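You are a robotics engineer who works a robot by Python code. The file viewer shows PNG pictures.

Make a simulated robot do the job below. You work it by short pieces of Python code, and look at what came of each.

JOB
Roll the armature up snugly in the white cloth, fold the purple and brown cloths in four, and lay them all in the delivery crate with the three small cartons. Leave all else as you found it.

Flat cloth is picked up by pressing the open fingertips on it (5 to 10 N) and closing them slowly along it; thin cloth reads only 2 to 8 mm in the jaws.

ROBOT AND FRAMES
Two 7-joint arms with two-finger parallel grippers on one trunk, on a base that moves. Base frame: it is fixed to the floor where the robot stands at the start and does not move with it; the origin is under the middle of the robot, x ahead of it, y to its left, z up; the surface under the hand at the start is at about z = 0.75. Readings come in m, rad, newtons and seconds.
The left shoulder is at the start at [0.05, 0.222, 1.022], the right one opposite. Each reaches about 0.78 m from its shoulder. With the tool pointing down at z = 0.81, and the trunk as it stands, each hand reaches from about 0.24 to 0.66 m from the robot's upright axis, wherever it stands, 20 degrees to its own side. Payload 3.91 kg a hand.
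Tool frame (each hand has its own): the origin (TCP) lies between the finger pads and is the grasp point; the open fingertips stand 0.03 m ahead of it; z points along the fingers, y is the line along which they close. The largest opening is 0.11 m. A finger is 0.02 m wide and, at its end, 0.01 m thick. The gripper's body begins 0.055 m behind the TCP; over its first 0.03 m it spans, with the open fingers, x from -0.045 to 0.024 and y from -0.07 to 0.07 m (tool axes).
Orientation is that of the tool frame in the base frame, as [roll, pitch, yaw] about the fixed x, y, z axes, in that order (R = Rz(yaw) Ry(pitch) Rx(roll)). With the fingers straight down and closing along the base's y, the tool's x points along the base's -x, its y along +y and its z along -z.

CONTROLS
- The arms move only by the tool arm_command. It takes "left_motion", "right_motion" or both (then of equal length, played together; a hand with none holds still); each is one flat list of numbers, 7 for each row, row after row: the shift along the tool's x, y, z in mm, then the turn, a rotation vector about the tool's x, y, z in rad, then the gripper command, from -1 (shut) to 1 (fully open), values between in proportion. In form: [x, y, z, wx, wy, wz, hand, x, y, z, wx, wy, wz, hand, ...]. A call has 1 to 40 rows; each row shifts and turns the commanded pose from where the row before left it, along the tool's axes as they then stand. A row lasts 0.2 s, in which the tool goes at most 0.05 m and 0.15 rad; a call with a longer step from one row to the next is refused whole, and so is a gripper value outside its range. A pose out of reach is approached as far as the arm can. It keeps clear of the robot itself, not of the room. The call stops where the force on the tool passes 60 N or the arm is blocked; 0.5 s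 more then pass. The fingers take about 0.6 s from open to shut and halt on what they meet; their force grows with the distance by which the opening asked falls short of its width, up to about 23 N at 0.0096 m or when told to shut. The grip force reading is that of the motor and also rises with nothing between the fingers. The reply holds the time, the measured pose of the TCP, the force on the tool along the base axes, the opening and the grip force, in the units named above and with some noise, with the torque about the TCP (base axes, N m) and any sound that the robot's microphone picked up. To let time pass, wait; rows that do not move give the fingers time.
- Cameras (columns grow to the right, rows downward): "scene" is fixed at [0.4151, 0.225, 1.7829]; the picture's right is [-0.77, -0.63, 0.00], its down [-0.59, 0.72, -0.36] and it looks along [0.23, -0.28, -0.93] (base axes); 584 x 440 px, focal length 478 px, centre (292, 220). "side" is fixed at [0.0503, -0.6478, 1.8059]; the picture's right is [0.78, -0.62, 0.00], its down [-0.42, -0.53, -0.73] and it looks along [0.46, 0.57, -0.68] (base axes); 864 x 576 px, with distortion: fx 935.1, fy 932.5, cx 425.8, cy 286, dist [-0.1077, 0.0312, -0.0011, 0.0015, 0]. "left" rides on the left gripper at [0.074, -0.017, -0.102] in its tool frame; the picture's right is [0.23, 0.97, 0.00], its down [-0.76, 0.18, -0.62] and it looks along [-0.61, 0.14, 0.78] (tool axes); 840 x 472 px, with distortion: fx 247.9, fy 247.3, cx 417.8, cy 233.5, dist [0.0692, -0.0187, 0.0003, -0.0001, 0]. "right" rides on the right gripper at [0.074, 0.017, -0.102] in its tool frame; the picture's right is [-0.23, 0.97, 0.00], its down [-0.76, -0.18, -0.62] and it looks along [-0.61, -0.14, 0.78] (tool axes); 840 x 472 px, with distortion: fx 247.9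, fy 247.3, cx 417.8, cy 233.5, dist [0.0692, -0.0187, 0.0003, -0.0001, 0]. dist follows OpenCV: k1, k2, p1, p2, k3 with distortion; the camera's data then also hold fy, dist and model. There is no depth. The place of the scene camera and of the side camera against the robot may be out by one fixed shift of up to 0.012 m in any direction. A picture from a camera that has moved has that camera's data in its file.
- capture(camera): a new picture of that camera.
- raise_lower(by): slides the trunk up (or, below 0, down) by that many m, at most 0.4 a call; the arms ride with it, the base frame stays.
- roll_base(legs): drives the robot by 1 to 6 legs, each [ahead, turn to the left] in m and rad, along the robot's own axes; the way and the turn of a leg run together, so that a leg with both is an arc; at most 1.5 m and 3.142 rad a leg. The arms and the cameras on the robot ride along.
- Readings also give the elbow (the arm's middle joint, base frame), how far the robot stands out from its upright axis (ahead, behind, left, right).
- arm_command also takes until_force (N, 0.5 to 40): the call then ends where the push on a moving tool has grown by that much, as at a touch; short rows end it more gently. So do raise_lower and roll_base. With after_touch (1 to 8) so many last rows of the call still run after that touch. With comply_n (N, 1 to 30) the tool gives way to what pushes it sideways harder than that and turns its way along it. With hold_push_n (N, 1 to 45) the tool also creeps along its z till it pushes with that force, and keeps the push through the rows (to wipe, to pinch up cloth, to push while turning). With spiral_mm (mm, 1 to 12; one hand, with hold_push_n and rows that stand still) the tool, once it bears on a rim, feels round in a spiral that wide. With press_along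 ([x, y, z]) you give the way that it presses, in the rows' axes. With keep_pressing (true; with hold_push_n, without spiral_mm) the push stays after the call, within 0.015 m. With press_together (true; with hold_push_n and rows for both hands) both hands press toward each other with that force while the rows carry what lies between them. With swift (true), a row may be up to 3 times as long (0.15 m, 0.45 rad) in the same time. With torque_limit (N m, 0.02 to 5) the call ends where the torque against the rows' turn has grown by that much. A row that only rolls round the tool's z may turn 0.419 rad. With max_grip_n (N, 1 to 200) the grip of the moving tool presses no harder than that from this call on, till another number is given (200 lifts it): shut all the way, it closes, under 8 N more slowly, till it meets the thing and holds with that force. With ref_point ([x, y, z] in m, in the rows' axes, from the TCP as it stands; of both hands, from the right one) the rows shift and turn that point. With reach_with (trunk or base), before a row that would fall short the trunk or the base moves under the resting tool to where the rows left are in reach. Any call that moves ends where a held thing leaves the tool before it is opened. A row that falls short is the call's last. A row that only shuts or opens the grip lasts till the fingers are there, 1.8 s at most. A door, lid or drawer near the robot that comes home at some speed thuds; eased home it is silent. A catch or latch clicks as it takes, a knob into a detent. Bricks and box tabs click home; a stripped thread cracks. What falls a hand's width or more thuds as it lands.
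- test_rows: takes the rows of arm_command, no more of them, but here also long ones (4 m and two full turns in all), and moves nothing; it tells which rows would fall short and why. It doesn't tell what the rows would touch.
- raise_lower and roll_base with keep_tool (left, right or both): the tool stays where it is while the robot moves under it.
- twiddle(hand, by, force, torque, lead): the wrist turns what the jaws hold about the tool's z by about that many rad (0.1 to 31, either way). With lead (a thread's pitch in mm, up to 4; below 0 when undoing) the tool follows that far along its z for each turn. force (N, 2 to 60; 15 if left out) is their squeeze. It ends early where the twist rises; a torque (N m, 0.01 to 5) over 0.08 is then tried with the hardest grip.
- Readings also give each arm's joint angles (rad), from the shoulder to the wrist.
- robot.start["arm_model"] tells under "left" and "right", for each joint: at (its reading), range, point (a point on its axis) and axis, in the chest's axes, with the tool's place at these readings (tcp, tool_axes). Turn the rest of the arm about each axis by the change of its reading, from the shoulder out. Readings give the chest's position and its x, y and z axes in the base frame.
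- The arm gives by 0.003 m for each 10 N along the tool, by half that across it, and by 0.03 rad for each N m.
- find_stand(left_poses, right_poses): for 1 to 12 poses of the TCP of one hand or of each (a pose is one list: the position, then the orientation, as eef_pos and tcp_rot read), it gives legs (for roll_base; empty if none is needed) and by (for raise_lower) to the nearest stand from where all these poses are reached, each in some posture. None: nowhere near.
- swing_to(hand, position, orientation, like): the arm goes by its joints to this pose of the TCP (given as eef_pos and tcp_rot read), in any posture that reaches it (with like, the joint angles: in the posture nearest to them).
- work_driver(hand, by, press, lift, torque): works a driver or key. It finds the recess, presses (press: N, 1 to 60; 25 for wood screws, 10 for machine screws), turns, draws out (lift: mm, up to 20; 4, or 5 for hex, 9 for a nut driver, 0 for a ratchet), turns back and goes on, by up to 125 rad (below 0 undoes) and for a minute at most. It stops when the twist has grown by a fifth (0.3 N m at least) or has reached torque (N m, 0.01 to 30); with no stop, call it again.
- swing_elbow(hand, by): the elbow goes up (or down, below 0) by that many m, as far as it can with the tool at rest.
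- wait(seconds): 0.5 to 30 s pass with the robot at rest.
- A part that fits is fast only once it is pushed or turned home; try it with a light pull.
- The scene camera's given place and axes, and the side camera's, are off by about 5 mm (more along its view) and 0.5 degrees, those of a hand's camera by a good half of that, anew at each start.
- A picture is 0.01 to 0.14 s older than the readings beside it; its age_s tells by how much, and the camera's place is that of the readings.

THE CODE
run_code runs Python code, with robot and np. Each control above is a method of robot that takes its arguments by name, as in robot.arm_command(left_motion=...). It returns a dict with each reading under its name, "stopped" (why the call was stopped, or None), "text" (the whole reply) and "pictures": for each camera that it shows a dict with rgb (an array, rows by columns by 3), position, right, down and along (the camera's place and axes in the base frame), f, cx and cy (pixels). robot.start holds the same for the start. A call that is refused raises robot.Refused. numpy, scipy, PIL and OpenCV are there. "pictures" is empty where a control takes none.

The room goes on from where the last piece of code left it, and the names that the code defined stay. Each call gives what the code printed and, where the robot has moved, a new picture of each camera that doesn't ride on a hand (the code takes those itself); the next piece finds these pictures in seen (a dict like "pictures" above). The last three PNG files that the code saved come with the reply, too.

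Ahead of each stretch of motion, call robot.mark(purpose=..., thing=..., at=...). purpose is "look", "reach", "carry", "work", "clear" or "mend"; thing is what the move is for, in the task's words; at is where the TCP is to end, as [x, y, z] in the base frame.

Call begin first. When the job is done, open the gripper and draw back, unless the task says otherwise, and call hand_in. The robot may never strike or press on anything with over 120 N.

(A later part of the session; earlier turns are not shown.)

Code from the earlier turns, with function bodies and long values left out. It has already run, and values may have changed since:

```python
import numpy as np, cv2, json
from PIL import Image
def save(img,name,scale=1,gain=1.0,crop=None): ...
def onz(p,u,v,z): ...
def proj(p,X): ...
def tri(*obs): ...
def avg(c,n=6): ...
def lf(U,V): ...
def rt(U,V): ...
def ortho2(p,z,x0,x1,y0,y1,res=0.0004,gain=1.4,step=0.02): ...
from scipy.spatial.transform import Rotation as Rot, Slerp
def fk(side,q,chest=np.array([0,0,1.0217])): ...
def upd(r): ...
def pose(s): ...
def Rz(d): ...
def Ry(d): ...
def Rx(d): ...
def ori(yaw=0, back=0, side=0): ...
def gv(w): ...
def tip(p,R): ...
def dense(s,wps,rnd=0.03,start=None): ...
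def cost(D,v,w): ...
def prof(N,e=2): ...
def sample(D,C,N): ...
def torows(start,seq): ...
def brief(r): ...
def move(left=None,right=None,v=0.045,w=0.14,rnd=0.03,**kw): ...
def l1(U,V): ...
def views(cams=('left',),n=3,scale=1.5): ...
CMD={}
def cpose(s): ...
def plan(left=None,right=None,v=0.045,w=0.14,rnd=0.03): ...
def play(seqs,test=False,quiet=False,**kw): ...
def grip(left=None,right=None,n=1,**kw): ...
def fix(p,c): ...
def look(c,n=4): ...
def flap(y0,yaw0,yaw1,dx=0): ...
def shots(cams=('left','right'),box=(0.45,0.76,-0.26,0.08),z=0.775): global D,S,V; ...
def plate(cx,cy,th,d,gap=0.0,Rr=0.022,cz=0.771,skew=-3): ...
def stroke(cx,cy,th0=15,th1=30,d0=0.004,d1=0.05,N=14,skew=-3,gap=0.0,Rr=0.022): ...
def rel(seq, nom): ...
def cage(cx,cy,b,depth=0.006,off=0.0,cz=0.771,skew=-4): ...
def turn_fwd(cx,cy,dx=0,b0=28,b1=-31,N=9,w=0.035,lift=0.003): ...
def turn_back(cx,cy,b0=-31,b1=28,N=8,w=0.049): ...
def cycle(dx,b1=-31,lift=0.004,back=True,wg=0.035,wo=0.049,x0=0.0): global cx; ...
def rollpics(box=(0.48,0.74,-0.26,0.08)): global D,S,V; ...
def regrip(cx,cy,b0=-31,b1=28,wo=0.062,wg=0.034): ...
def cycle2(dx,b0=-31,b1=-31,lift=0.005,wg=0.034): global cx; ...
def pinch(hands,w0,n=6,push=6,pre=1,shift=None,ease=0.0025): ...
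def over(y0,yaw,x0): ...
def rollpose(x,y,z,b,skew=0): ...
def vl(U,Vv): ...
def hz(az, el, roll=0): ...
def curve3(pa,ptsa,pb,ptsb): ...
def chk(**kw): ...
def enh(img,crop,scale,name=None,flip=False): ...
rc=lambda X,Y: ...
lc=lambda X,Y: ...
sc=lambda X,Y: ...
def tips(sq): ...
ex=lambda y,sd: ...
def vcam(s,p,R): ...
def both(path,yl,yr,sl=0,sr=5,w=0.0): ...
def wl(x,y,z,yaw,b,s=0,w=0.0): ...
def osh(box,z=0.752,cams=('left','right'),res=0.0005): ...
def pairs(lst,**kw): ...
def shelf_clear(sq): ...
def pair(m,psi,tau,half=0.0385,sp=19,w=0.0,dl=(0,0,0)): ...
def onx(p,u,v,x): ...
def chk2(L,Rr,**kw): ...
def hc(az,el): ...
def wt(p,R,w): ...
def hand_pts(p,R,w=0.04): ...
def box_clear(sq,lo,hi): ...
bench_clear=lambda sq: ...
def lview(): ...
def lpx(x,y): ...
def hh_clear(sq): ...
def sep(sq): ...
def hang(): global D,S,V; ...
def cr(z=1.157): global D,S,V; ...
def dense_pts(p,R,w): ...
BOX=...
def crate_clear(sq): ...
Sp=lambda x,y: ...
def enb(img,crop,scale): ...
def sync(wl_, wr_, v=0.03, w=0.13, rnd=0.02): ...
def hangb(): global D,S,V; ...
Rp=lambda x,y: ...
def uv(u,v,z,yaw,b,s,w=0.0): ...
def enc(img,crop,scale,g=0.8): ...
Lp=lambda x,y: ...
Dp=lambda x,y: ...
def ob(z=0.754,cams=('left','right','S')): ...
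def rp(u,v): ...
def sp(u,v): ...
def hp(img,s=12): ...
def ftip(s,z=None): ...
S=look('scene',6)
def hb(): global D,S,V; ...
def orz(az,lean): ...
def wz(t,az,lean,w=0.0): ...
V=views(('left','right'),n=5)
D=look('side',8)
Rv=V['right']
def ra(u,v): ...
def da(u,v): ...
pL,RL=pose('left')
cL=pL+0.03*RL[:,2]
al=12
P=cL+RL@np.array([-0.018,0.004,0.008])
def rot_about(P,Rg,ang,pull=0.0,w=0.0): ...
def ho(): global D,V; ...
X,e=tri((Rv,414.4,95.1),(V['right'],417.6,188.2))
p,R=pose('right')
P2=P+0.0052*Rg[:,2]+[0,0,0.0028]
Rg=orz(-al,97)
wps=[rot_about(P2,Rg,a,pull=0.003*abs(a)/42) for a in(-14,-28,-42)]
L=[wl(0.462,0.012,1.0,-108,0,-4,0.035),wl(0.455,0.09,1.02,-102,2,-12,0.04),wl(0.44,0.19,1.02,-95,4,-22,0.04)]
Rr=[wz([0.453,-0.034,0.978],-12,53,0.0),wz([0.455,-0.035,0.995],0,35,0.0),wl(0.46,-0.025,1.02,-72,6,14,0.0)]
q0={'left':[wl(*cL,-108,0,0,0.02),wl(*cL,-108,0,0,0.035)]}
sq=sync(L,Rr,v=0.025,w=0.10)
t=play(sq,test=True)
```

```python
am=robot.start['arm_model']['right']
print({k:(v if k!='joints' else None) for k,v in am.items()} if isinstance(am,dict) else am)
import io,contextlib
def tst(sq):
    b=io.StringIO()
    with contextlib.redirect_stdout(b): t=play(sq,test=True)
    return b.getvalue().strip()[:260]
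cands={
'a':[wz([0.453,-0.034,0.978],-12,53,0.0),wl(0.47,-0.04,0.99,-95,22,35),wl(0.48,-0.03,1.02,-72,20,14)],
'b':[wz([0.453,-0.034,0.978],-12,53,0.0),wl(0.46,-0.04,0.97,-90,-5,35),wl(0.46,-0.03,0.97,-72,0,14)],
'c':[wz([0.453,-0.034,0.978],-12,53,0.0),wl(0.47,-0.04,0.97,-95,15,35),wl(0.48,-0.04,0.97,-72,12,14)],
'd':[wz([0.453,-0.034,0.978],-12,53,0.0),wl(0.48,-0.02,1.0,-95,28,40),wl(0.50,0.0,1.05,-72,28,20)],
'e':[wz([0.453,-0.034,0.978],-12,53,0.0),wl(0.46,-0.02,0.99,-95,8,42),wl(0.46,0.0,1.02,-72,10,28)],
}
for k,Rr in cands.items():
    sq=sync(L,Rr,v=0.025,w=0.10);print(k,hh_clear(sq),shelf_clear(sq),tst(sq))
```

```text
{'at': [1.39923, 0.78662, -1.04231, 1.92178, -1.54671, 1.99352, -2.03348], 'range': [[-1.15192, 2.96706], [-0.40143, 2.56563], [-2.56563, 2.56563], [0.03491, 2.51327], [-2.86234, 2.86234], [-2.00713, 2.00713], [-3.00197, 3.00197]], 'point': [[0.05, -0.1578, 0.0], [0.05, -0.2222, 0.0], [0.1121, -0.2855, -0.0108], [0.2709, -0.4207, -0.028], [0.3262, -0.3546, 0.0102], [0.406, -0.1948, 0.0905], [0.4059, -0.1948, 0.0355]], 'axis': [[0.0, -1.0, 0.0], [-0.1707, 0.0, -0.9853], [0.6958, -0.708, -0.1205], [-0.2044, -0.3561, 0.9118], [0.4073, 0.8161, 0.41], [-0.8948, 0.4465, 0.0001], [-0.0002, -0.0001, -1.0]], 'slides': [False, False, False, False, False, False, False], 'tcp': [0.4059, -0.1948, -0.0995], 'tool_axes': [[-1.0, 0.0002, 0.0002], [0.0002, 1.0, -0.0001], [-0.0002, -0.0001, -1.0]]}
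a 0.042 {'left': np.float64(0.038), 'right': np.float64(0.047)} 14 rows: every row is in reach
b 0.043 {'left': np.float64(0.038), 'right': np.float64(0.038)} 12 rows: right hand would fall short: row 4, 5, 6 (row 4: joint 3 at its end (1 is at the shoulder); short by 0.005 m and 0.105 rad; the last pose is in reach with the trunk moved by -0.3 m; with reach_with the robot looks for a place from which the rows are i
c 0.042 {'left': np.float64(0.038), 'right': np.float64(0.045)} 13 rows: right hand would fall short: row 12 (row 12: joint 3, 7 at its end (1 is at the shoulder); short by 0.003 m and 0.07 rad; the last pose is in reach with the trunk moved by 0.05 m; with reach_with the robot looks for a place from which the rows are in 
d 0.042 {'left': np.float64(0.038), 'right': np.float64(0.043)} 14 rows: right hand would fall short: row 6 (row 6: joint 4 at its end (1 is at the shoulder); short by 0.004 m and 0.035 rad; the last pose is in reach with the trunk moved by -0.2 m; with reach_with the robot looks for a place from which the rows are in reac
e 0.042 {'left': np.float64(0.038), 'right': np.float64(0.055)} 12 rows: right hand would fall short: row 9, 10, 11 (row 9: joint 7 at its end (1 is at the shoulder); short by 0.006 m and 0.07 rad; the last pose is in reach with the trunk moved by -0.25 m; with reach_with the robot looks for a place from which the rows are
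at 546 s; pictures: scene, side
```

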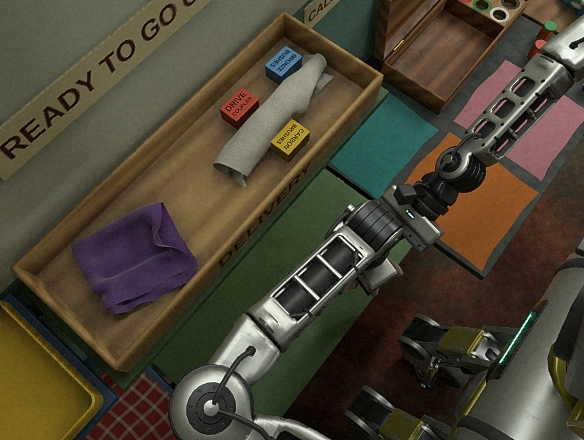

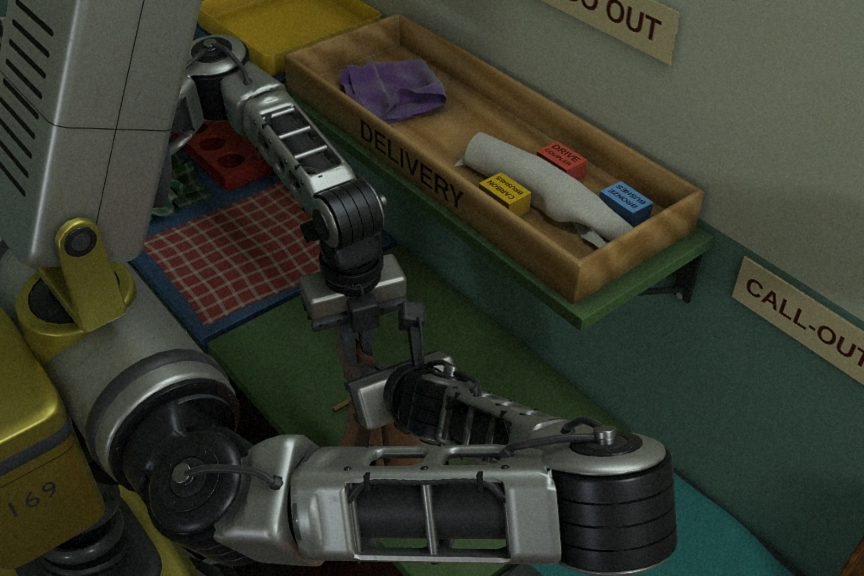

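```python
def rpy(R): return list(Rot.from_matrix(R).as_euler('xyz'))
def P6(w): return [float(x) for x in list(w[0])+rpy(w[1])]
def wd(x,y,z,yaw,tilt,lean=0,w=0.0):
    # yaw; tilt about tool x (fingers toward the trailing side = +closing axis); lean toward tool +x
    R=ori(yaw,0,0);e=R[:,1].copy();xx=R[:,0].copy()
    ax1=np.cross([0,0,-1],e);ax2=np.cross([0,0,-1],xx)
    R=Rot.from_rotvec(np.radians(tilt)*ax1).as_matrix()@Rot.from_rotvec(np.radians(lean)*ax2).as_matrix()@R
    return (tip((x,y,z),R),R,w)
print(wd(0,0,0,-50,40,10)[1].round(2))
lay=[wd(0.742,0.172,1.315,-65,42,14),wd(0.69,0.125,1.23,-55,40,10),wd(0.638,0.079,1.17,-50,32,5)]
print(robot.find_stand(right_poses=[P6(w) for w in lay]))
print(robot.find_stand(right_poses=[P6(wl(0.5,-0.2,1.62,0,20))]))
print(BOX)
```

```text
[[-0.72  0.59  0.37]
 [ 0.68  0.49  0.54]
 [ 0.13  0.64 -0.75]]
{'stopped': None, 'text': 'legs: [[0.0, 1.25], [0.2372, 0.0], [0.0, -1.25]]\nby: 0.0', 'legs': [[0.0, 1.25], [0.2372, 0.0], [0.0, -1.25]], 'by': 0.0, 'pictures': {}}
{'stopped': None, 'text': 'legs: None\nby: None', 'legs': None, 'by': None, 'pictures': {}}
{'front': ((0.577, -0.23, 1.12), (0.598, 0.333, 1.194)), 'end': ((0.588, 0.321, 1.12), (0.79, 0.333, 1.194)), 'wall': ((0.785, -1, 0.7), (0.9, 1, 2)), 'back': ((0.775, -0.23, 1.12), (0.79, 0.333, 1.194)), 'tray': ((0.57, 0.36, 1.1), (0.79, 0.8, 1.185)), 'roll': ((0.64, -0.2, 1.15), (0.72, 0.056, 1.21)), 'floor': ((0.577, -0.23, 1.12), (0.79, 0.345, 1.152))}
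at 546 s; pictures: scene, side
```

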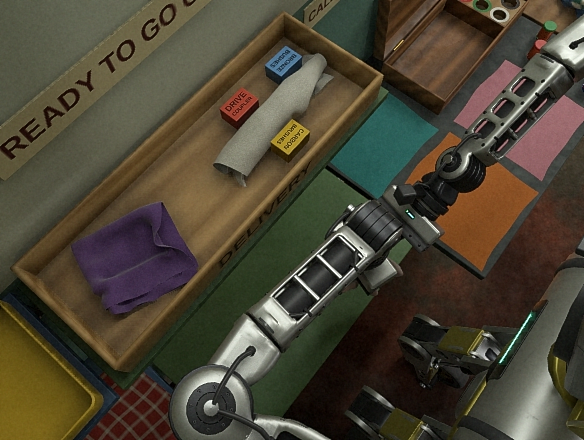

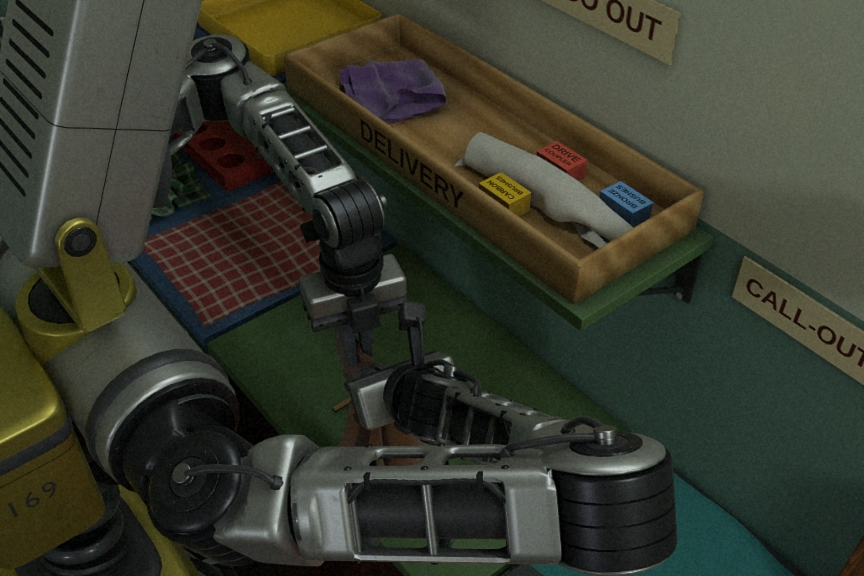

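```python
for tilt in(48,55,62,70):
    w_=wd(0.742,0.172,1.315,-60,tilt,14);t=robot.find_stand(right_poses=[P6(w_)]);print(tilt,w_[1][:,2].round(2),t['legs'],t['by'])
A_=cands['a']
up=[wd(0.485,0.0,1.20,-62,45,14),wd(0.52,0.04,1.355,-60,58,14),wd(0.64,0.11,1.375,-60,62,14),wd(0.735,0.168,1.34,-60,62,14)]
lay=[wd(0.742,0.172,1.31,-60,62,14),wd(0.69,0.125,1.23,-55,50,10),wd(0.638,0.079,1.17,-50,35,5)]
Lr=[L[0],L[1],L[2]]+[wl(0.42,0.30,1.0,-80,4,-15,0.04)]*7
sq=sync(Lr,A_+up+lay,v=0.045,w=0.14);print(tst(sq),crate_clear({'right':sq['right']}))
```

```text
48 [ 0.5   0.57 -0.65] [[0.0, 1.25], [0.2372, 0.0], [0.0, -1.25]] 0.0
55 [ 0.57  0.61 -0.56] [[0.0, 1.107], [0.1677, 0.0], [0.0, -1.107]] 0.0
62 [ 0.62  0.64 -0.46] [[0.0, 0.785], [0.1061, 0.0], [0.0, -0.785]] 0.0
70 [ 0.67  0.67 -0.33] [[0.075, 0.0]] 0.0
28 rows: right hand would fall short: row 9, 10, 11, 12, 13, 14, 15, 16, 17, 18, 19, 20, 21, 22, 23, 24, 25, 26, 27, 28 (row 9: joint 7 at its end (1 is at the shoulder); short by 0.007 m and 0.052 rad; another posture of the arm reaches the last pose; with re {'front': 0.002, 'end': 0.175, 'wall': 0.032, 'back': 0.08, 'tray': 0.213, 'roll': 0.006, 'floor': 0.011}
at 546 s; pictures: scene, side
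```

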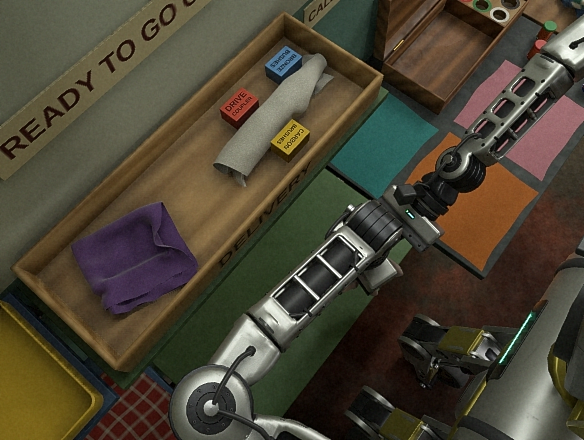

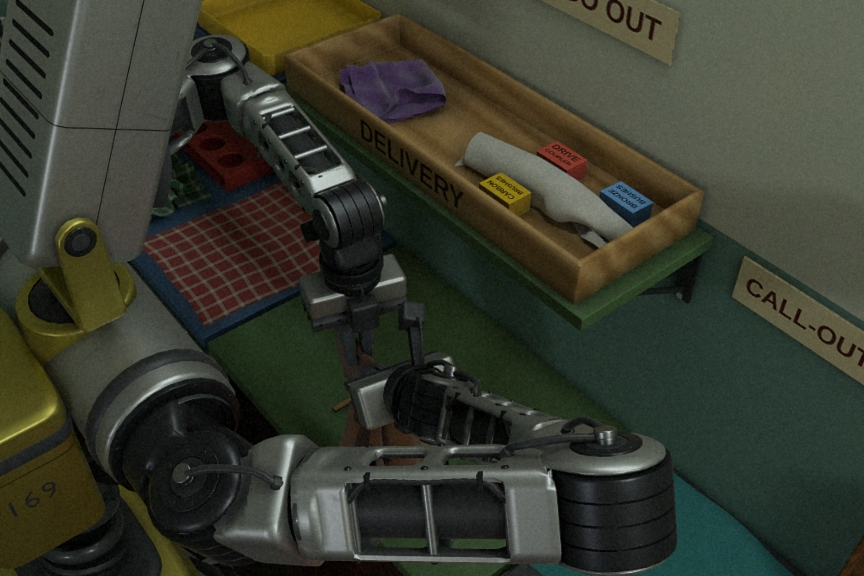

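```python
from scipy.optimize import least_squares
def fk(s,q,chest=(0.1304,0,1.188)):
    m=robot.start['arm_model'][s];R=np.eye(3);t=np.zeros(3);pts=[]
    for a,pt,ax,qi in zip(m['at'],m['point'],m['axis'],q):
        pt=np.array(pt);Q=Rot.from_rotvec(np.array(ax)/np.linalg.norm(ax)*(qi-a)).as_matrix()
        pts.append(R@pt+t+chest);t=R@(pt-Q@pt)+t;R=R@Q
    return R@np.array(m['tcp'])+t+chest,R@np.array(m['tool_axes']).T,pts
def ik(s,w_,q0,chest=(0.1304,0,1.188)):
    m=robot.start['arm_model'][s];lo,hi=np.array(m['range']).T;q0=np.array(q0)
    def f(q):
        p,R,_=fk(s,q,chest);return np.r_[(p-w_[0])*100,Rot.from_matrix(R.T@w_[1]).as_rotvec()*10,(q-q0)*0.02]
    o=least_squares(f,np.clip(q0,lo+.04,hi-.04),bounds=(lo+.03,hi-.03));return o.x,float(np.linalg.norm(o.fun[:3])/100),float(np.linalg.norm(o.fun[3:6])/10)
qn=[2.016,0.871,-2.464,2.382,0.33,-0.075,-2.049]
p,R,_=fk('right',qn);print(p,R[:,2],R[:,0])
q=[1.337,1.016,-1.772,2.152,-1.925,1.208,-1.101]
for w_ in [A_[-1]]+up+lay:
    q,e1,e2=ik('right',w_,q);print(np.round(w_[0]+0.03*w_[1][:,2],3),q.round(2),round(e1,4),round(e2,3),fk('right',q)[2][3].round(2))
```

```text
[ 0.45105243 -0.05436549  0.99178321] [ 0.16888785  0.8016212  -0.57348094] [0.12829038 0.55901076 0.81917558]
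[ 0.48 -0.03  1.02] [ 1.61  0.57 -1.47  2.33 -1.86  1.48 -0.07] 0.0 0.0 [ 0.44 -0.37  1.2 ]
[0.485 0.    1.2  ] [ 1.81  0.65 -1.1   2.3  -1.65  1.37 -0.41] 0.0 0.0 [ 0.42 -0.39  1.26]
[0.52  0.04  1.355] [ 2.03  0.47 -1.01  1.91 -1.63  1.38 -0.61] 0.0 0.0 [ 0.42 -0.34  1.32]
[0.64  0.11  1.375] [ 1.99  0.2  -1.13  1.4  -1.77  1.18 -0.89] 0.0 0.0 [ 0.45 -0.26  1.32]
[0.735 0.168 1.34 ] [ 1.93 -0.09 -1.16  0.87 -1.77  1.01 -1.2 ] 0.0 0.0 [ 0.45 -0.18  1.3 ]
[0.742 0.172 1.31 ] [ 1.87 -0.07 -1.2   0.92 -1.81  0.96 -1.16] 0.0 0.0 [ 0.46 -0.18  1.28]
[0.69  0.125 1.23 ] [ 1.79  0.14 -1.26  1.32 -1.77  1.13 -1.02] 0.0 0.0 [ 0.47 -0.25  1.26]
[0.638 0.079 1.17 ] [ 1.78  0.24 -1.31  1.5  -1.65  1.34 -0.99] 0.0 0.0 [ 0.47 -0.27  1.26]
at 546 s; pictures: none, as the robot has not moved
```

```python
qt=np.array([1.61,0.57,-1.47,2.33,-1.86,1.48,-0.07])
for u in np.linspace(0,1,6):
    q=np.array(qn)*(1-u)+qt*u;p,R,pts=fk('right',q);print(u,np.round(p+0.03*R[:,2],3),R[:,2].round(2),R[:,0].round(2),pts[3].round(2))
cands2={
'f':[wz([0.453,-0.034,0.978],-10,56,0.0),wz([0.45,-0.04,0.985],12,55,0.0),wz([0.45,-0.04,0.99],25,35,0.0),wl(0.46,-0.03,1.01,-62,0,15)],
'g':[wz([0.453,-0.034,0.978],-10,58,0.0),wz([0.455,-0.04,0.975],8,64,0.0),wz([0.455,-0.04,0.975],22,50,0.0),wl(0.46,-0.03,1.0,-62,-3,18)],
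'h':[wz([0.453,-0.034,0.978],-12,58,0.0),wz([0.46,-0.03,0.97],0,68,0.0),wz([0.46,-0.03,0.97],25,55,0.0),wl(0.46,-0.03,0.99,-62,-5,20)],
}
for k,Rr in cands2.items():
    Lr=[L[0],L[1],L[2]]+[wl(0.42,0.30,1.0,-80,4,-15,0.04)]*8
    sq=sync(Lr,Rr+up+lay,v=0.045,w=0.14);print(k,hh_clear(sq),tst(sq))
```

```text
0.0 [ 0.456 -0.03   0.975] [ 0.17  0.8  -0.57] [0.13 0.56 0.82] [ 0.37 -0.44  1.26]
0.2 [0.385 0.02  1.024] [-0.18  0.88 -0.44] [-0.03  0.44  0.9 ] [ 0.39 -0.43  1.25]
0.4 [0.322 0.015 1.026] [-0.46  0.72 -0.52] [-0.21  0.49  0.85] [ 0.4  -0.41  1.24]
0.6000000000000001 [ 0.319 -0.013  0.999] [-0.45  0.47 -0.76] [-0.43  0.63  0.65] [ 0.42 -0.4   1.23]
0.8 [ 0.384 -0.029  0.984] [-0.13  0.3  -0.95] [-0.52  0.79  0.32] [ 0.43 -0.38  1.22]
1.0 [ 0.482 -0.032  1.021] [ 0.35  0.22 -0.91] [-0.29  0.95  0.12] [ 0.44 -0.37  1.2 ]
f 0.054 30 rows: every row is in reach
g 0.057 31 rows: every row is in reach
h 0.058 32 rows: every row is in reach
at 546 s; pictures: scene, side
```

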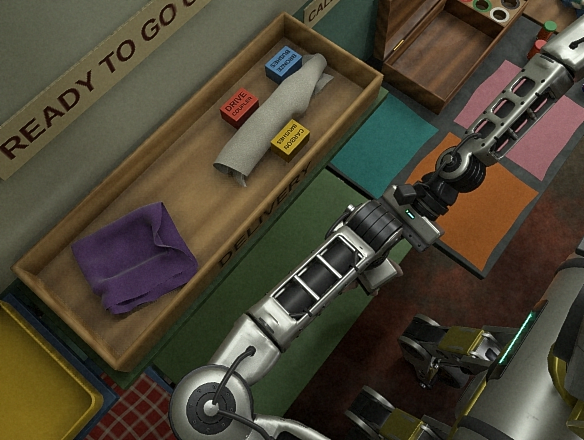

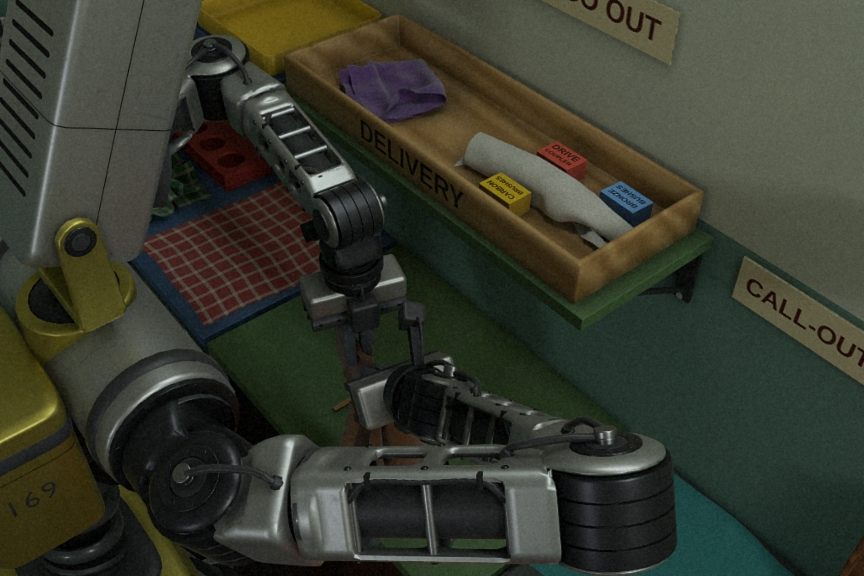

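```python
robot.mark(purpose='carry',thing='brown cloth',at=[0.46,-0.037,1.04])
Rr=cands2['g'][:3]+[wl(0.46,-0.03,1.01,-62,0,15)]
Lr=[L[0],wl(0.457,0.07,1.02,-104,2,-10,0.04),wl(0.447,0.14,1.02,-98,3,-18,0.04),wl(0.44,0.19,1.02,-95,4,-22,0.04)]
r=play(q0)
sq=sync(Lr,Rr,v=0.025,w=0.11);print(len(sq['left']),hh_clear(sq),shelf_clear(sq));t=tst(sq);print(t)
def hr():
    global V,S,D
    V=views(('left','right'),n=3);S=look('scene',4);D=look('side',6)
    p,R=pose('right');c=p+0.03*R[:,2]-[0,0,0.07]
    def cropat(P,h,sc):
        u,v=proj(P,c)[0];H,W=P['rgb'].shape[:2];u=int(np.clip(u,h,W-h));v=int(np.clip(v,h,H-h))
        return enb(P['rgb'],(u-h,v-h,u+h,v+h),sc)
    Image.fromarray(np.hstack([cropat(V['left'],100,3.6),cropat(V['right'],120,3)])).save('l.png')
    Image.fromarray(np.hstack([cropat(S,72,5),cropat(D,90,4)])).save('a.png')
if 'every row' in t:
    r=play(sq);hr()
```

```text
left [ 0.4592 -0.0014  1.0031] z [-0.  0. -1.] x [0.31 0.95 0.  ] w 0.0351 g 0.0 F [-0.8, 0.6, -1.8] el [0.47, 0.285, 1.223] q [1.695, 0.279, -1.674, 1.967, 1.656, -1.466, -0.204]
right [ 0.4509 -0.0543  0.9923] z [ 0.17  0.8  -0.57] x [0.13 0.56 0.82] w 0.0035 g 23.2 F [-1.6, 0.0, -4.5] el [0.369, -0.442, 1.261] q [2.016, 0.871, -2.463, 2.382, 0.33, -0.075, -2.051]
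t 546.2 stopped None chest [0.1304, -0.0, 1.1886] ["left joints allow a turn about the tool's z of: [2.793, -3.84]"]
16 0.045 {'left': np.float64(0.038), 'right': np.float64(0.004)}
16 rows: every row is in reach
left [0.4382 0.2003 1.0476] z [ 0.07 -0.37 -0.93] x [ 0.09  0.93 -0.36] w 0.0412 g 0.0 F [1.4, -0.3, -1.2] el [0.264, 0.509, 1.196] q [1.656, 1.353, -1.506, 2.391, 1.822, -1.295, -0.616]
right [ 0.4619 -0.039   1.0362] z [-0.01  0.26 -0.97] x [-0.47  0.85  0.23] w 0.0023 g 22.9 F [0.1, -2.7, -2.7] el [0.379, -0.301, 1.396] q [2.428, 0.314, -2.358, 2.147, -0.813, 0.632, -0.899]
t 549.9 stopped None chest [0.1304, -0.0001, 1.1876] ["left joints allow a turn about the tool's z of: [2.269, -3.491]", "right joints allow a turn about the tool's z of: [4.363, -2.443]"]
at 551 s; pictures: scene, side, l.png, a.png
```

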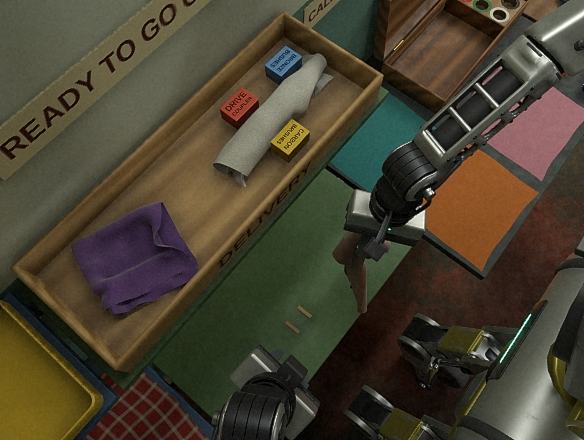

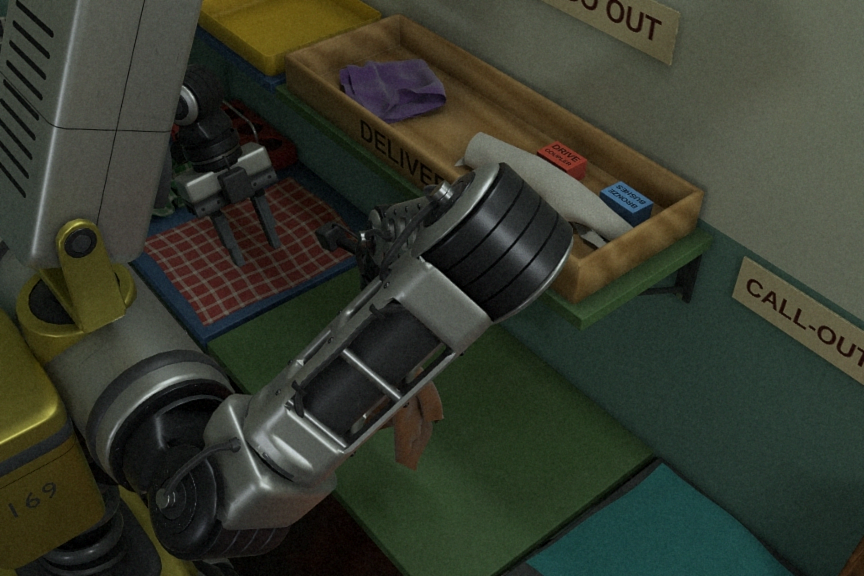

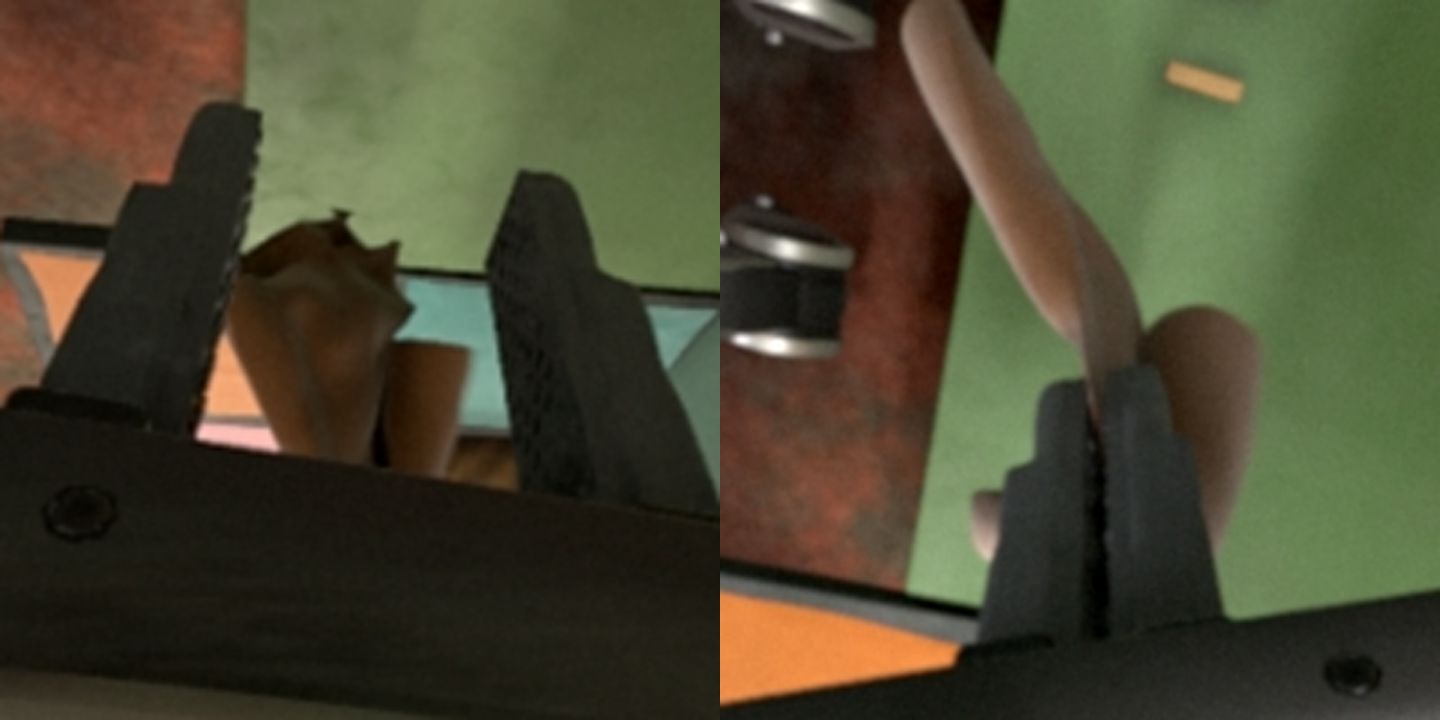

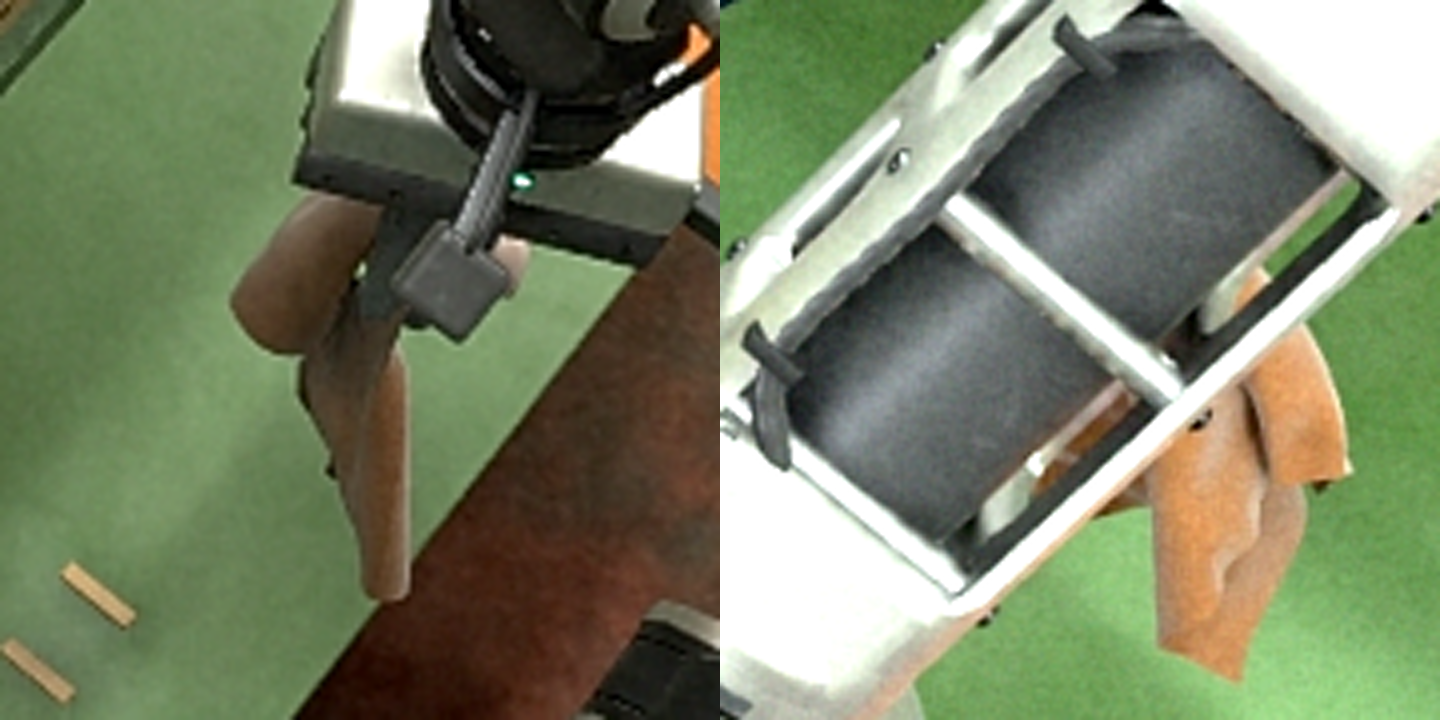

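```python
V=views(('left','right'),n=4);S=look('scene',8);D=look('side',6)
A=(330,10,510,220);B=(320,215,410,320)
a=enb(V['right']['rgb'],A,4);b=enb(S['rgb'],B,8)
Image.fromarray(np.hstack([a,b])).save('a.png')
save(V['left']['rgb'],'l.png',1.5,1.4)
```

```text
at 551 s; pictures: a.png, l.png
```

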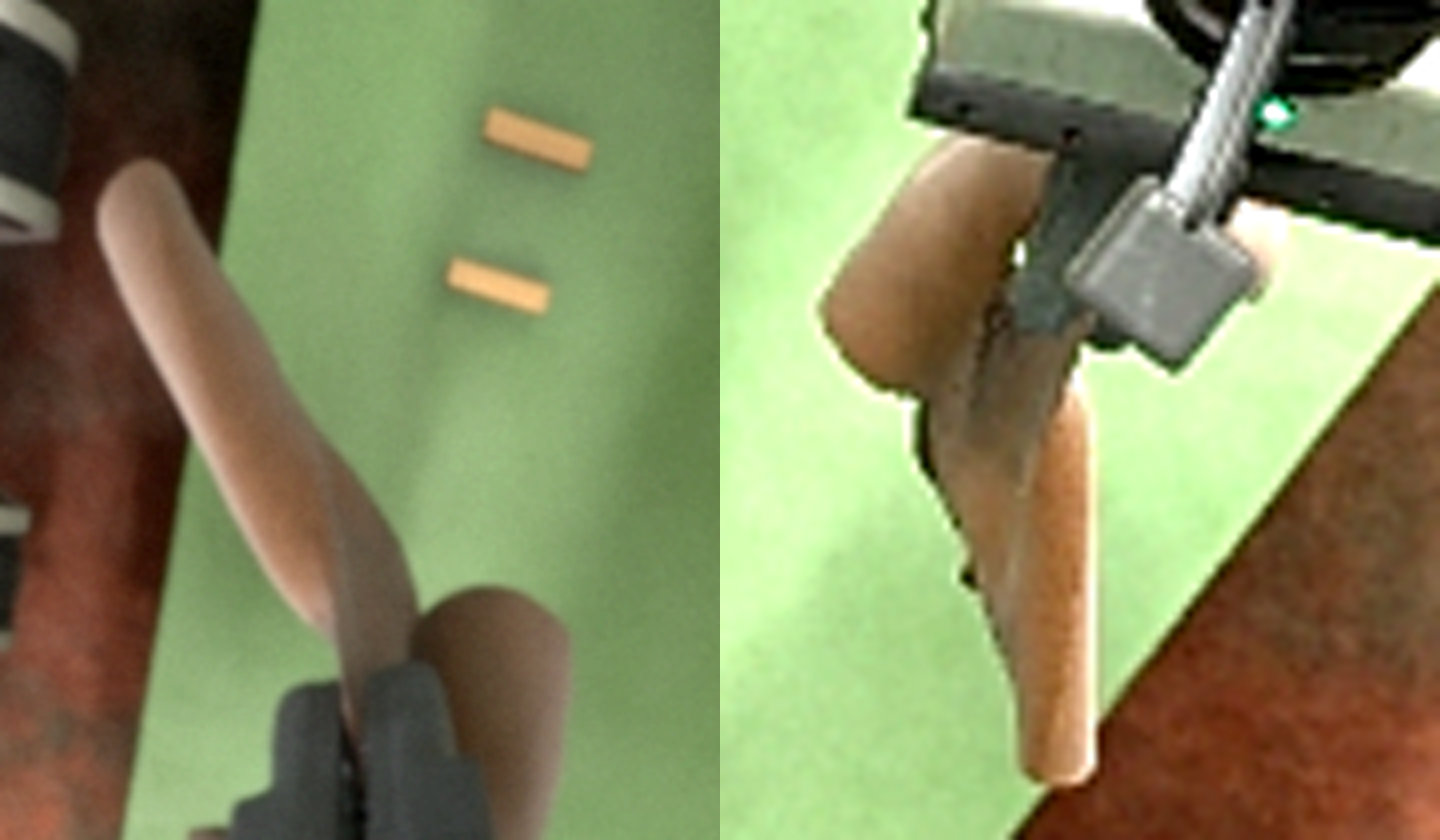

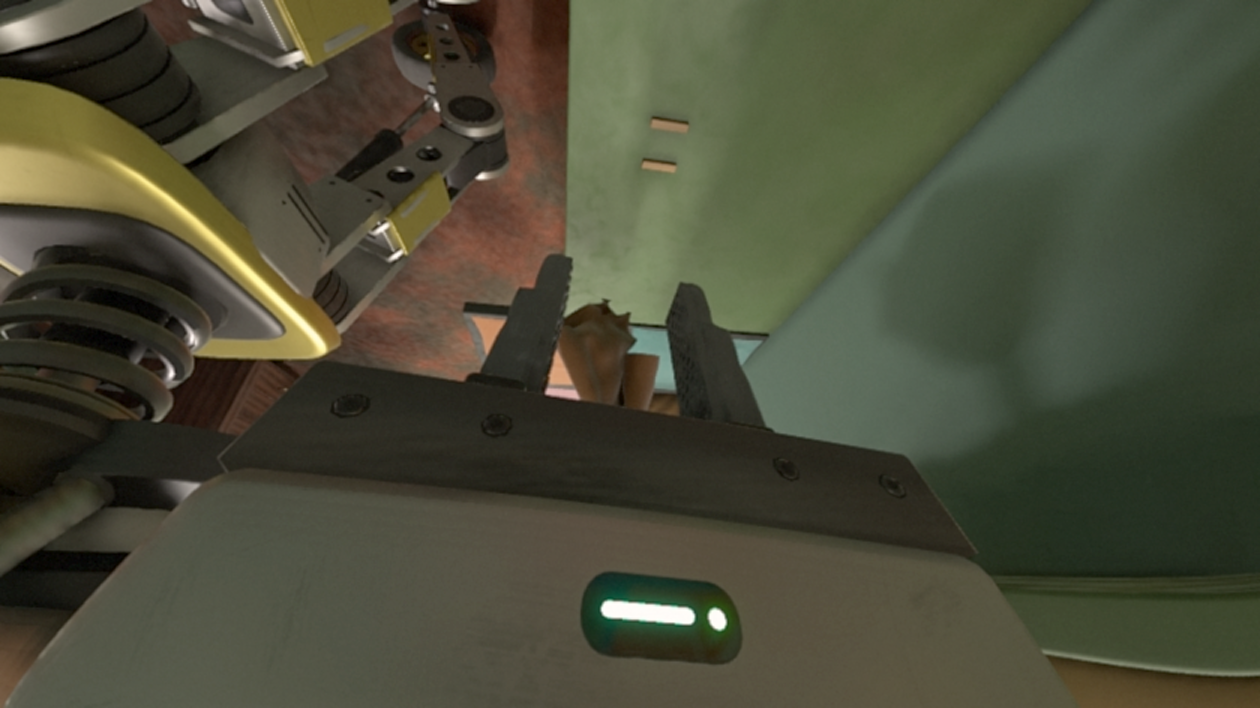

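```python
Rv=V['right'];Lv=V['left']
ra=lambda u,v:(A[0]+(u+.5)/4-.5,A[1]+(v+.5)/4-.5)
sa=lambda u,v:(B[0]+(u-720+.5)/8-.5,B[1]+(v+.5)/8-.5)
p,R=pose('right');c=p+0.03*R[:,2];print(c)
X,e=tri((Rv,*ra(130,168)),(S,*sa(1060,780)));print('R',X,e,np.round(R.T@(X-c),3),np.linalg.norm(X-c),proj(Lv,X)*1.5,proj(D,X))
X2,e=tri((Rv,*ra(130,168)),(S,*sa(1060,780)),(Lv,563/1.5,322/1.5));print('R3',X2,e)
X3,e=tri((Rv,*ra(130,168)),(Lv,563/1.5,322/1.5));print('R rl',X3,e)
X4,e=tri((Rv,*ra(568,635)),(S,*sa(822,310)),(Lv,658/1.5,355/1.5));print('flute',X4,e,np.round(R.T@(X4-c),3))
for n,uv in[('free',(1240,680)),('F',(1345,475))]:
    u,v=proj(D,c-[0,0,0.07])[0];px=(int(u)-90+(uv[0]-720)/4,int(v)-90+uv[1]/4);print(n,px,[np.round(onz(D,*px,z),3) for z in(0.84,0.86,0.88,0.90)])
print(tri((D,412,469),(Lv,606/1.5,299/1.5)))
```

```text
[ 0.46164103 -0.03126406  1.00721573]
R [0.4069 0.0377 0.9548] [0.0031, 0.0031] [ 0.072 -0.023  0.069] 0.10246965786296831 [[558.19860708 339.05664714]] [[306.19201113 368.89434469]]
R3 [0.407  0.0377 0.9397] [0.0036, 0.0055, 0.0032]
R rl [0.4085 0.0413 0.9402] [0.0012, 0.0012]
flute [ 0.509  -0.0178  0.934 ] [0.0033, 0.0037, 0.0034] [-0.028  0.04   0.074]
free (416.0, 470.0) [array([ 0.469, -0.099,  0.84 ]), array([ 0.461, -0.111,  0.86 ]), array([ 0.452, -0.122,  0.88 ]), array([ 0.443, -0.133,  0.9  ])]
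F (442.25, 418.75) [array([ 0.548, -0.056,  0.84 ]), array([ 0.537, -0.068,  0.86 ]), array([ 0.527, -0.08 ,  0.88 ]), array([ 0.516, -0.093,  0.9  ])]
(array([ 0.4655, -0.0839,  0.8208]), [0.0087, 0.0087])
at 551 s; pictures: none, as the robot has not moved
```

```python
robot.mark(purpose='look',thing='brown cloth',at=[float(x) for x in pose('right')[0]])
r=upd(robot.swing_elbow(hand='right',by=-0.19));brief(r);CMD.pop('right',None)
hr()
```

```text
left [0.4384 0.2004 1.0475] z [ 0.07 -0.37 -0.93] x [ 0.09  0.93 -0.36] w 0.0412 g 0.0 F [-1.5, 0.7, -1.1] el [0.263, 0.509, 1.196] q [1.656, 1.354, -1.508, 2.391, 1.822, -1.293, -0.618]
right [ 0.4621 -0.0391  1.036 ] z [-0.01  0.26 -0.97] x [-0.47  0.85  0.23] w 0.0023 g 23.3 F [-1.4, -2.9, -3.6] el [0.436, -0.375, 1.209] q [1.653, 0.606, -1.539, 2.145, -1.454, 1.339, -0.515]
t 552.4 stopped None chest [0.1306, -0.0001, 1.1879] []
at 552 s; pictures: scene, side, l.png, a.png
```

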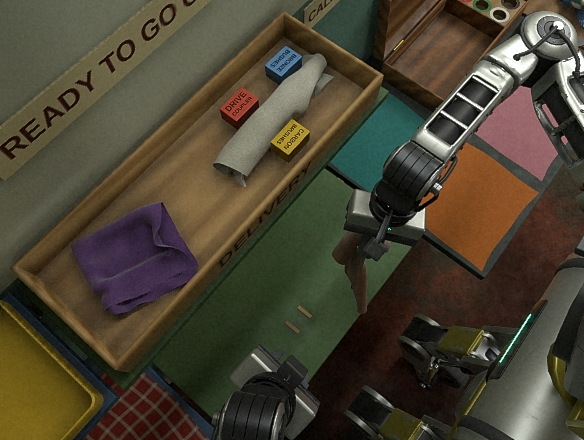

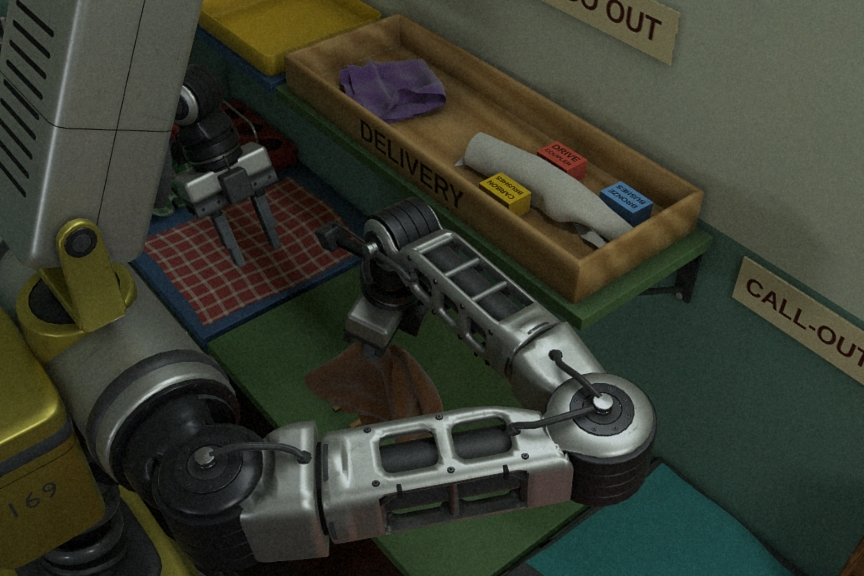

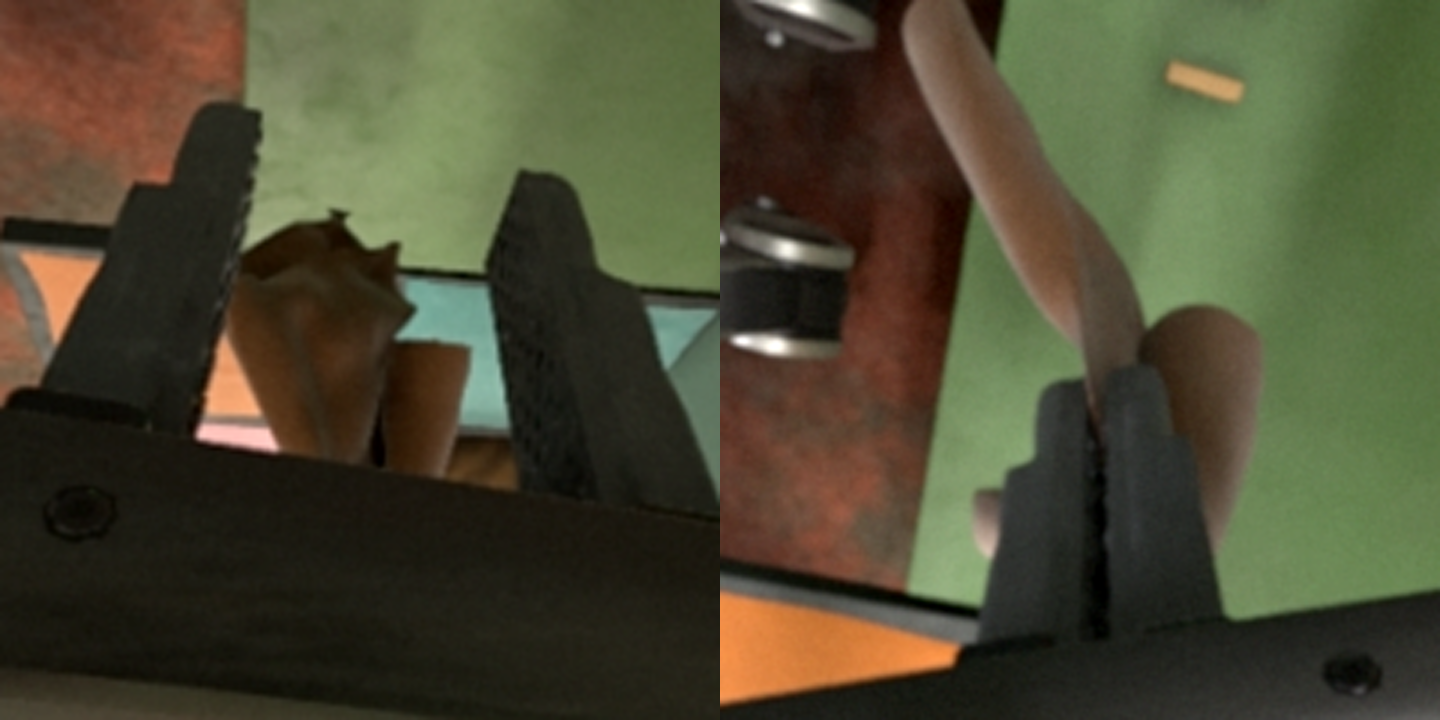

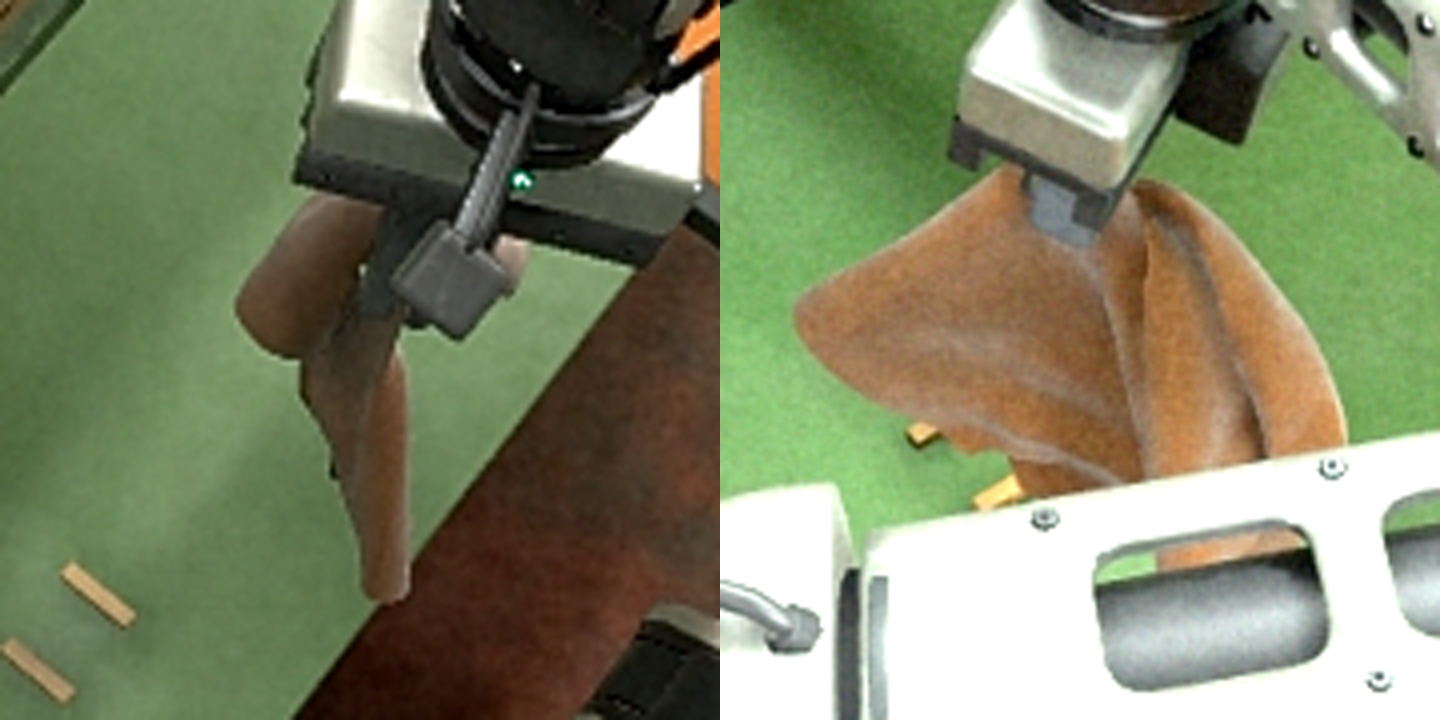

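```python
Lw=[wl(0.455,0.125,0.99,-100,-8,-62,0.05)]
sq=plan(left=Lw,v=0.03);print(hh_clear(sq),shelf_clear(sq),bench_clear(sq));t=tst(sq);print(t)
p,R,_=Lw[0];print(p+R@np.array([0.074,-0.017,-0.102]),R.round(2))
```

```text
0.157 {'left': np.float64(0.04)} {'left': 0.207}
8 rows: every row is in reach
[0.46951696 0.27649206 0.98466947] [[ 0.17  0.98 -0.14]
 [ 0.44 -0.2  -0.87]
 [-0.88  0.09 -0.46]]
at 552 s; pictures: scene, side
```

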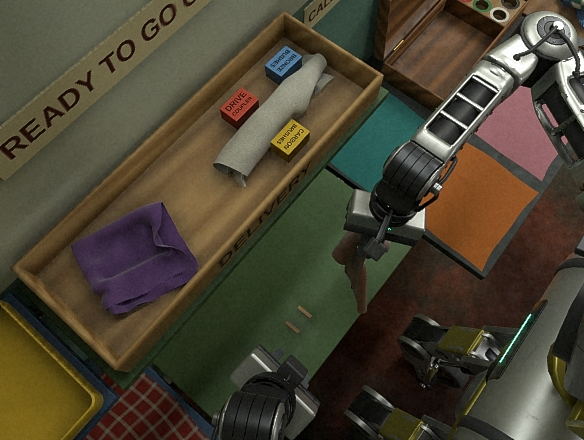

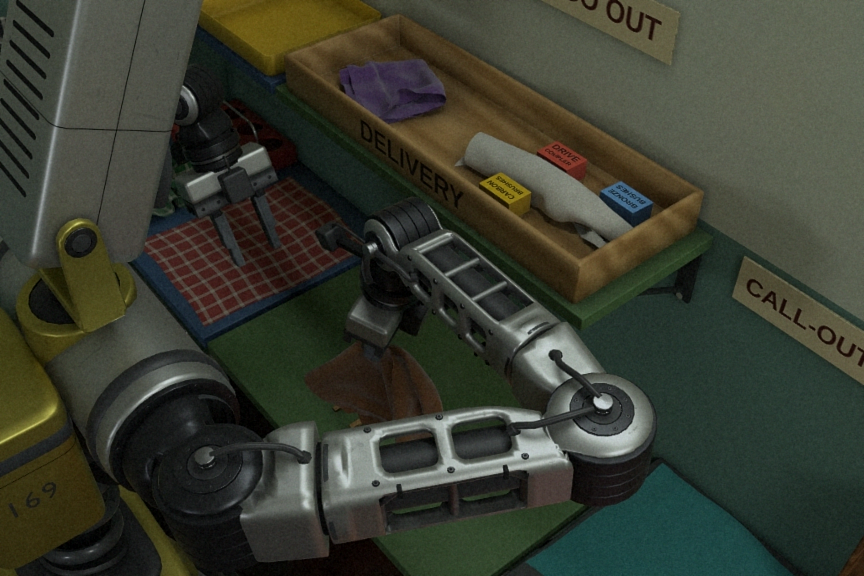

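```python
robot.mark(purpose='reach',thing='brown cloth',at=[float(x) for x in Lw[0][0]])
r=play(sq)
V=views(('left','right'),n=6);S=look('scene',6);D=look('side',8)
Lv=V['left'];p,R=pose('right');c=p+0.03*R[:,2]
u,v=proj(Lv,c-[0,0,0.06])[0];print(u,v)
A=(int(u)-100,max(0,int(v)-110),int(u)+100,int(v)+90)
im=enb(Lv['rgb'],A,5)[::-1,::-1];Image.fromarray(im).save('l.png');print(A)
Image.fromarray(enb(D['rgb'],(290,320,470,490),5)).save('a.png')
```

```text
left [0.4599 0.1509 1.0035] z [-0.14 -0.87 -0.46] x [ 0.17  0.44 -0.88] w 0.0502 g 0.1 F [-0.9, -0.1, -0.1] el [0.275, 0.503, 1.156] q [1.236, 1.295, -1.538, 2.066, 2.471, -0.915, -1.566]
right [ 0.4617 -0.0387  1.0361] z [-0.01  0.26 -0.97] x [-0.47  0.85  0.23] w 0.0023 g 23.0 F [-2.3, -2.3, -2.4] el [0.436, -0.375, 1.21] q [1.656, 0.606, -1.543, 2.145, -1.454, 1.335, -0.517]
t 554.5 stopped None chest [0.1304, 0.0, 1.1879] ["left joints allow a turn about the tool's z of: [1.571, -4.887]"]
439.8039718166077 155.59390917085364
(339, 45, 539, 245)
at 555 s; pictures: scene, side, l.png, a.png
```

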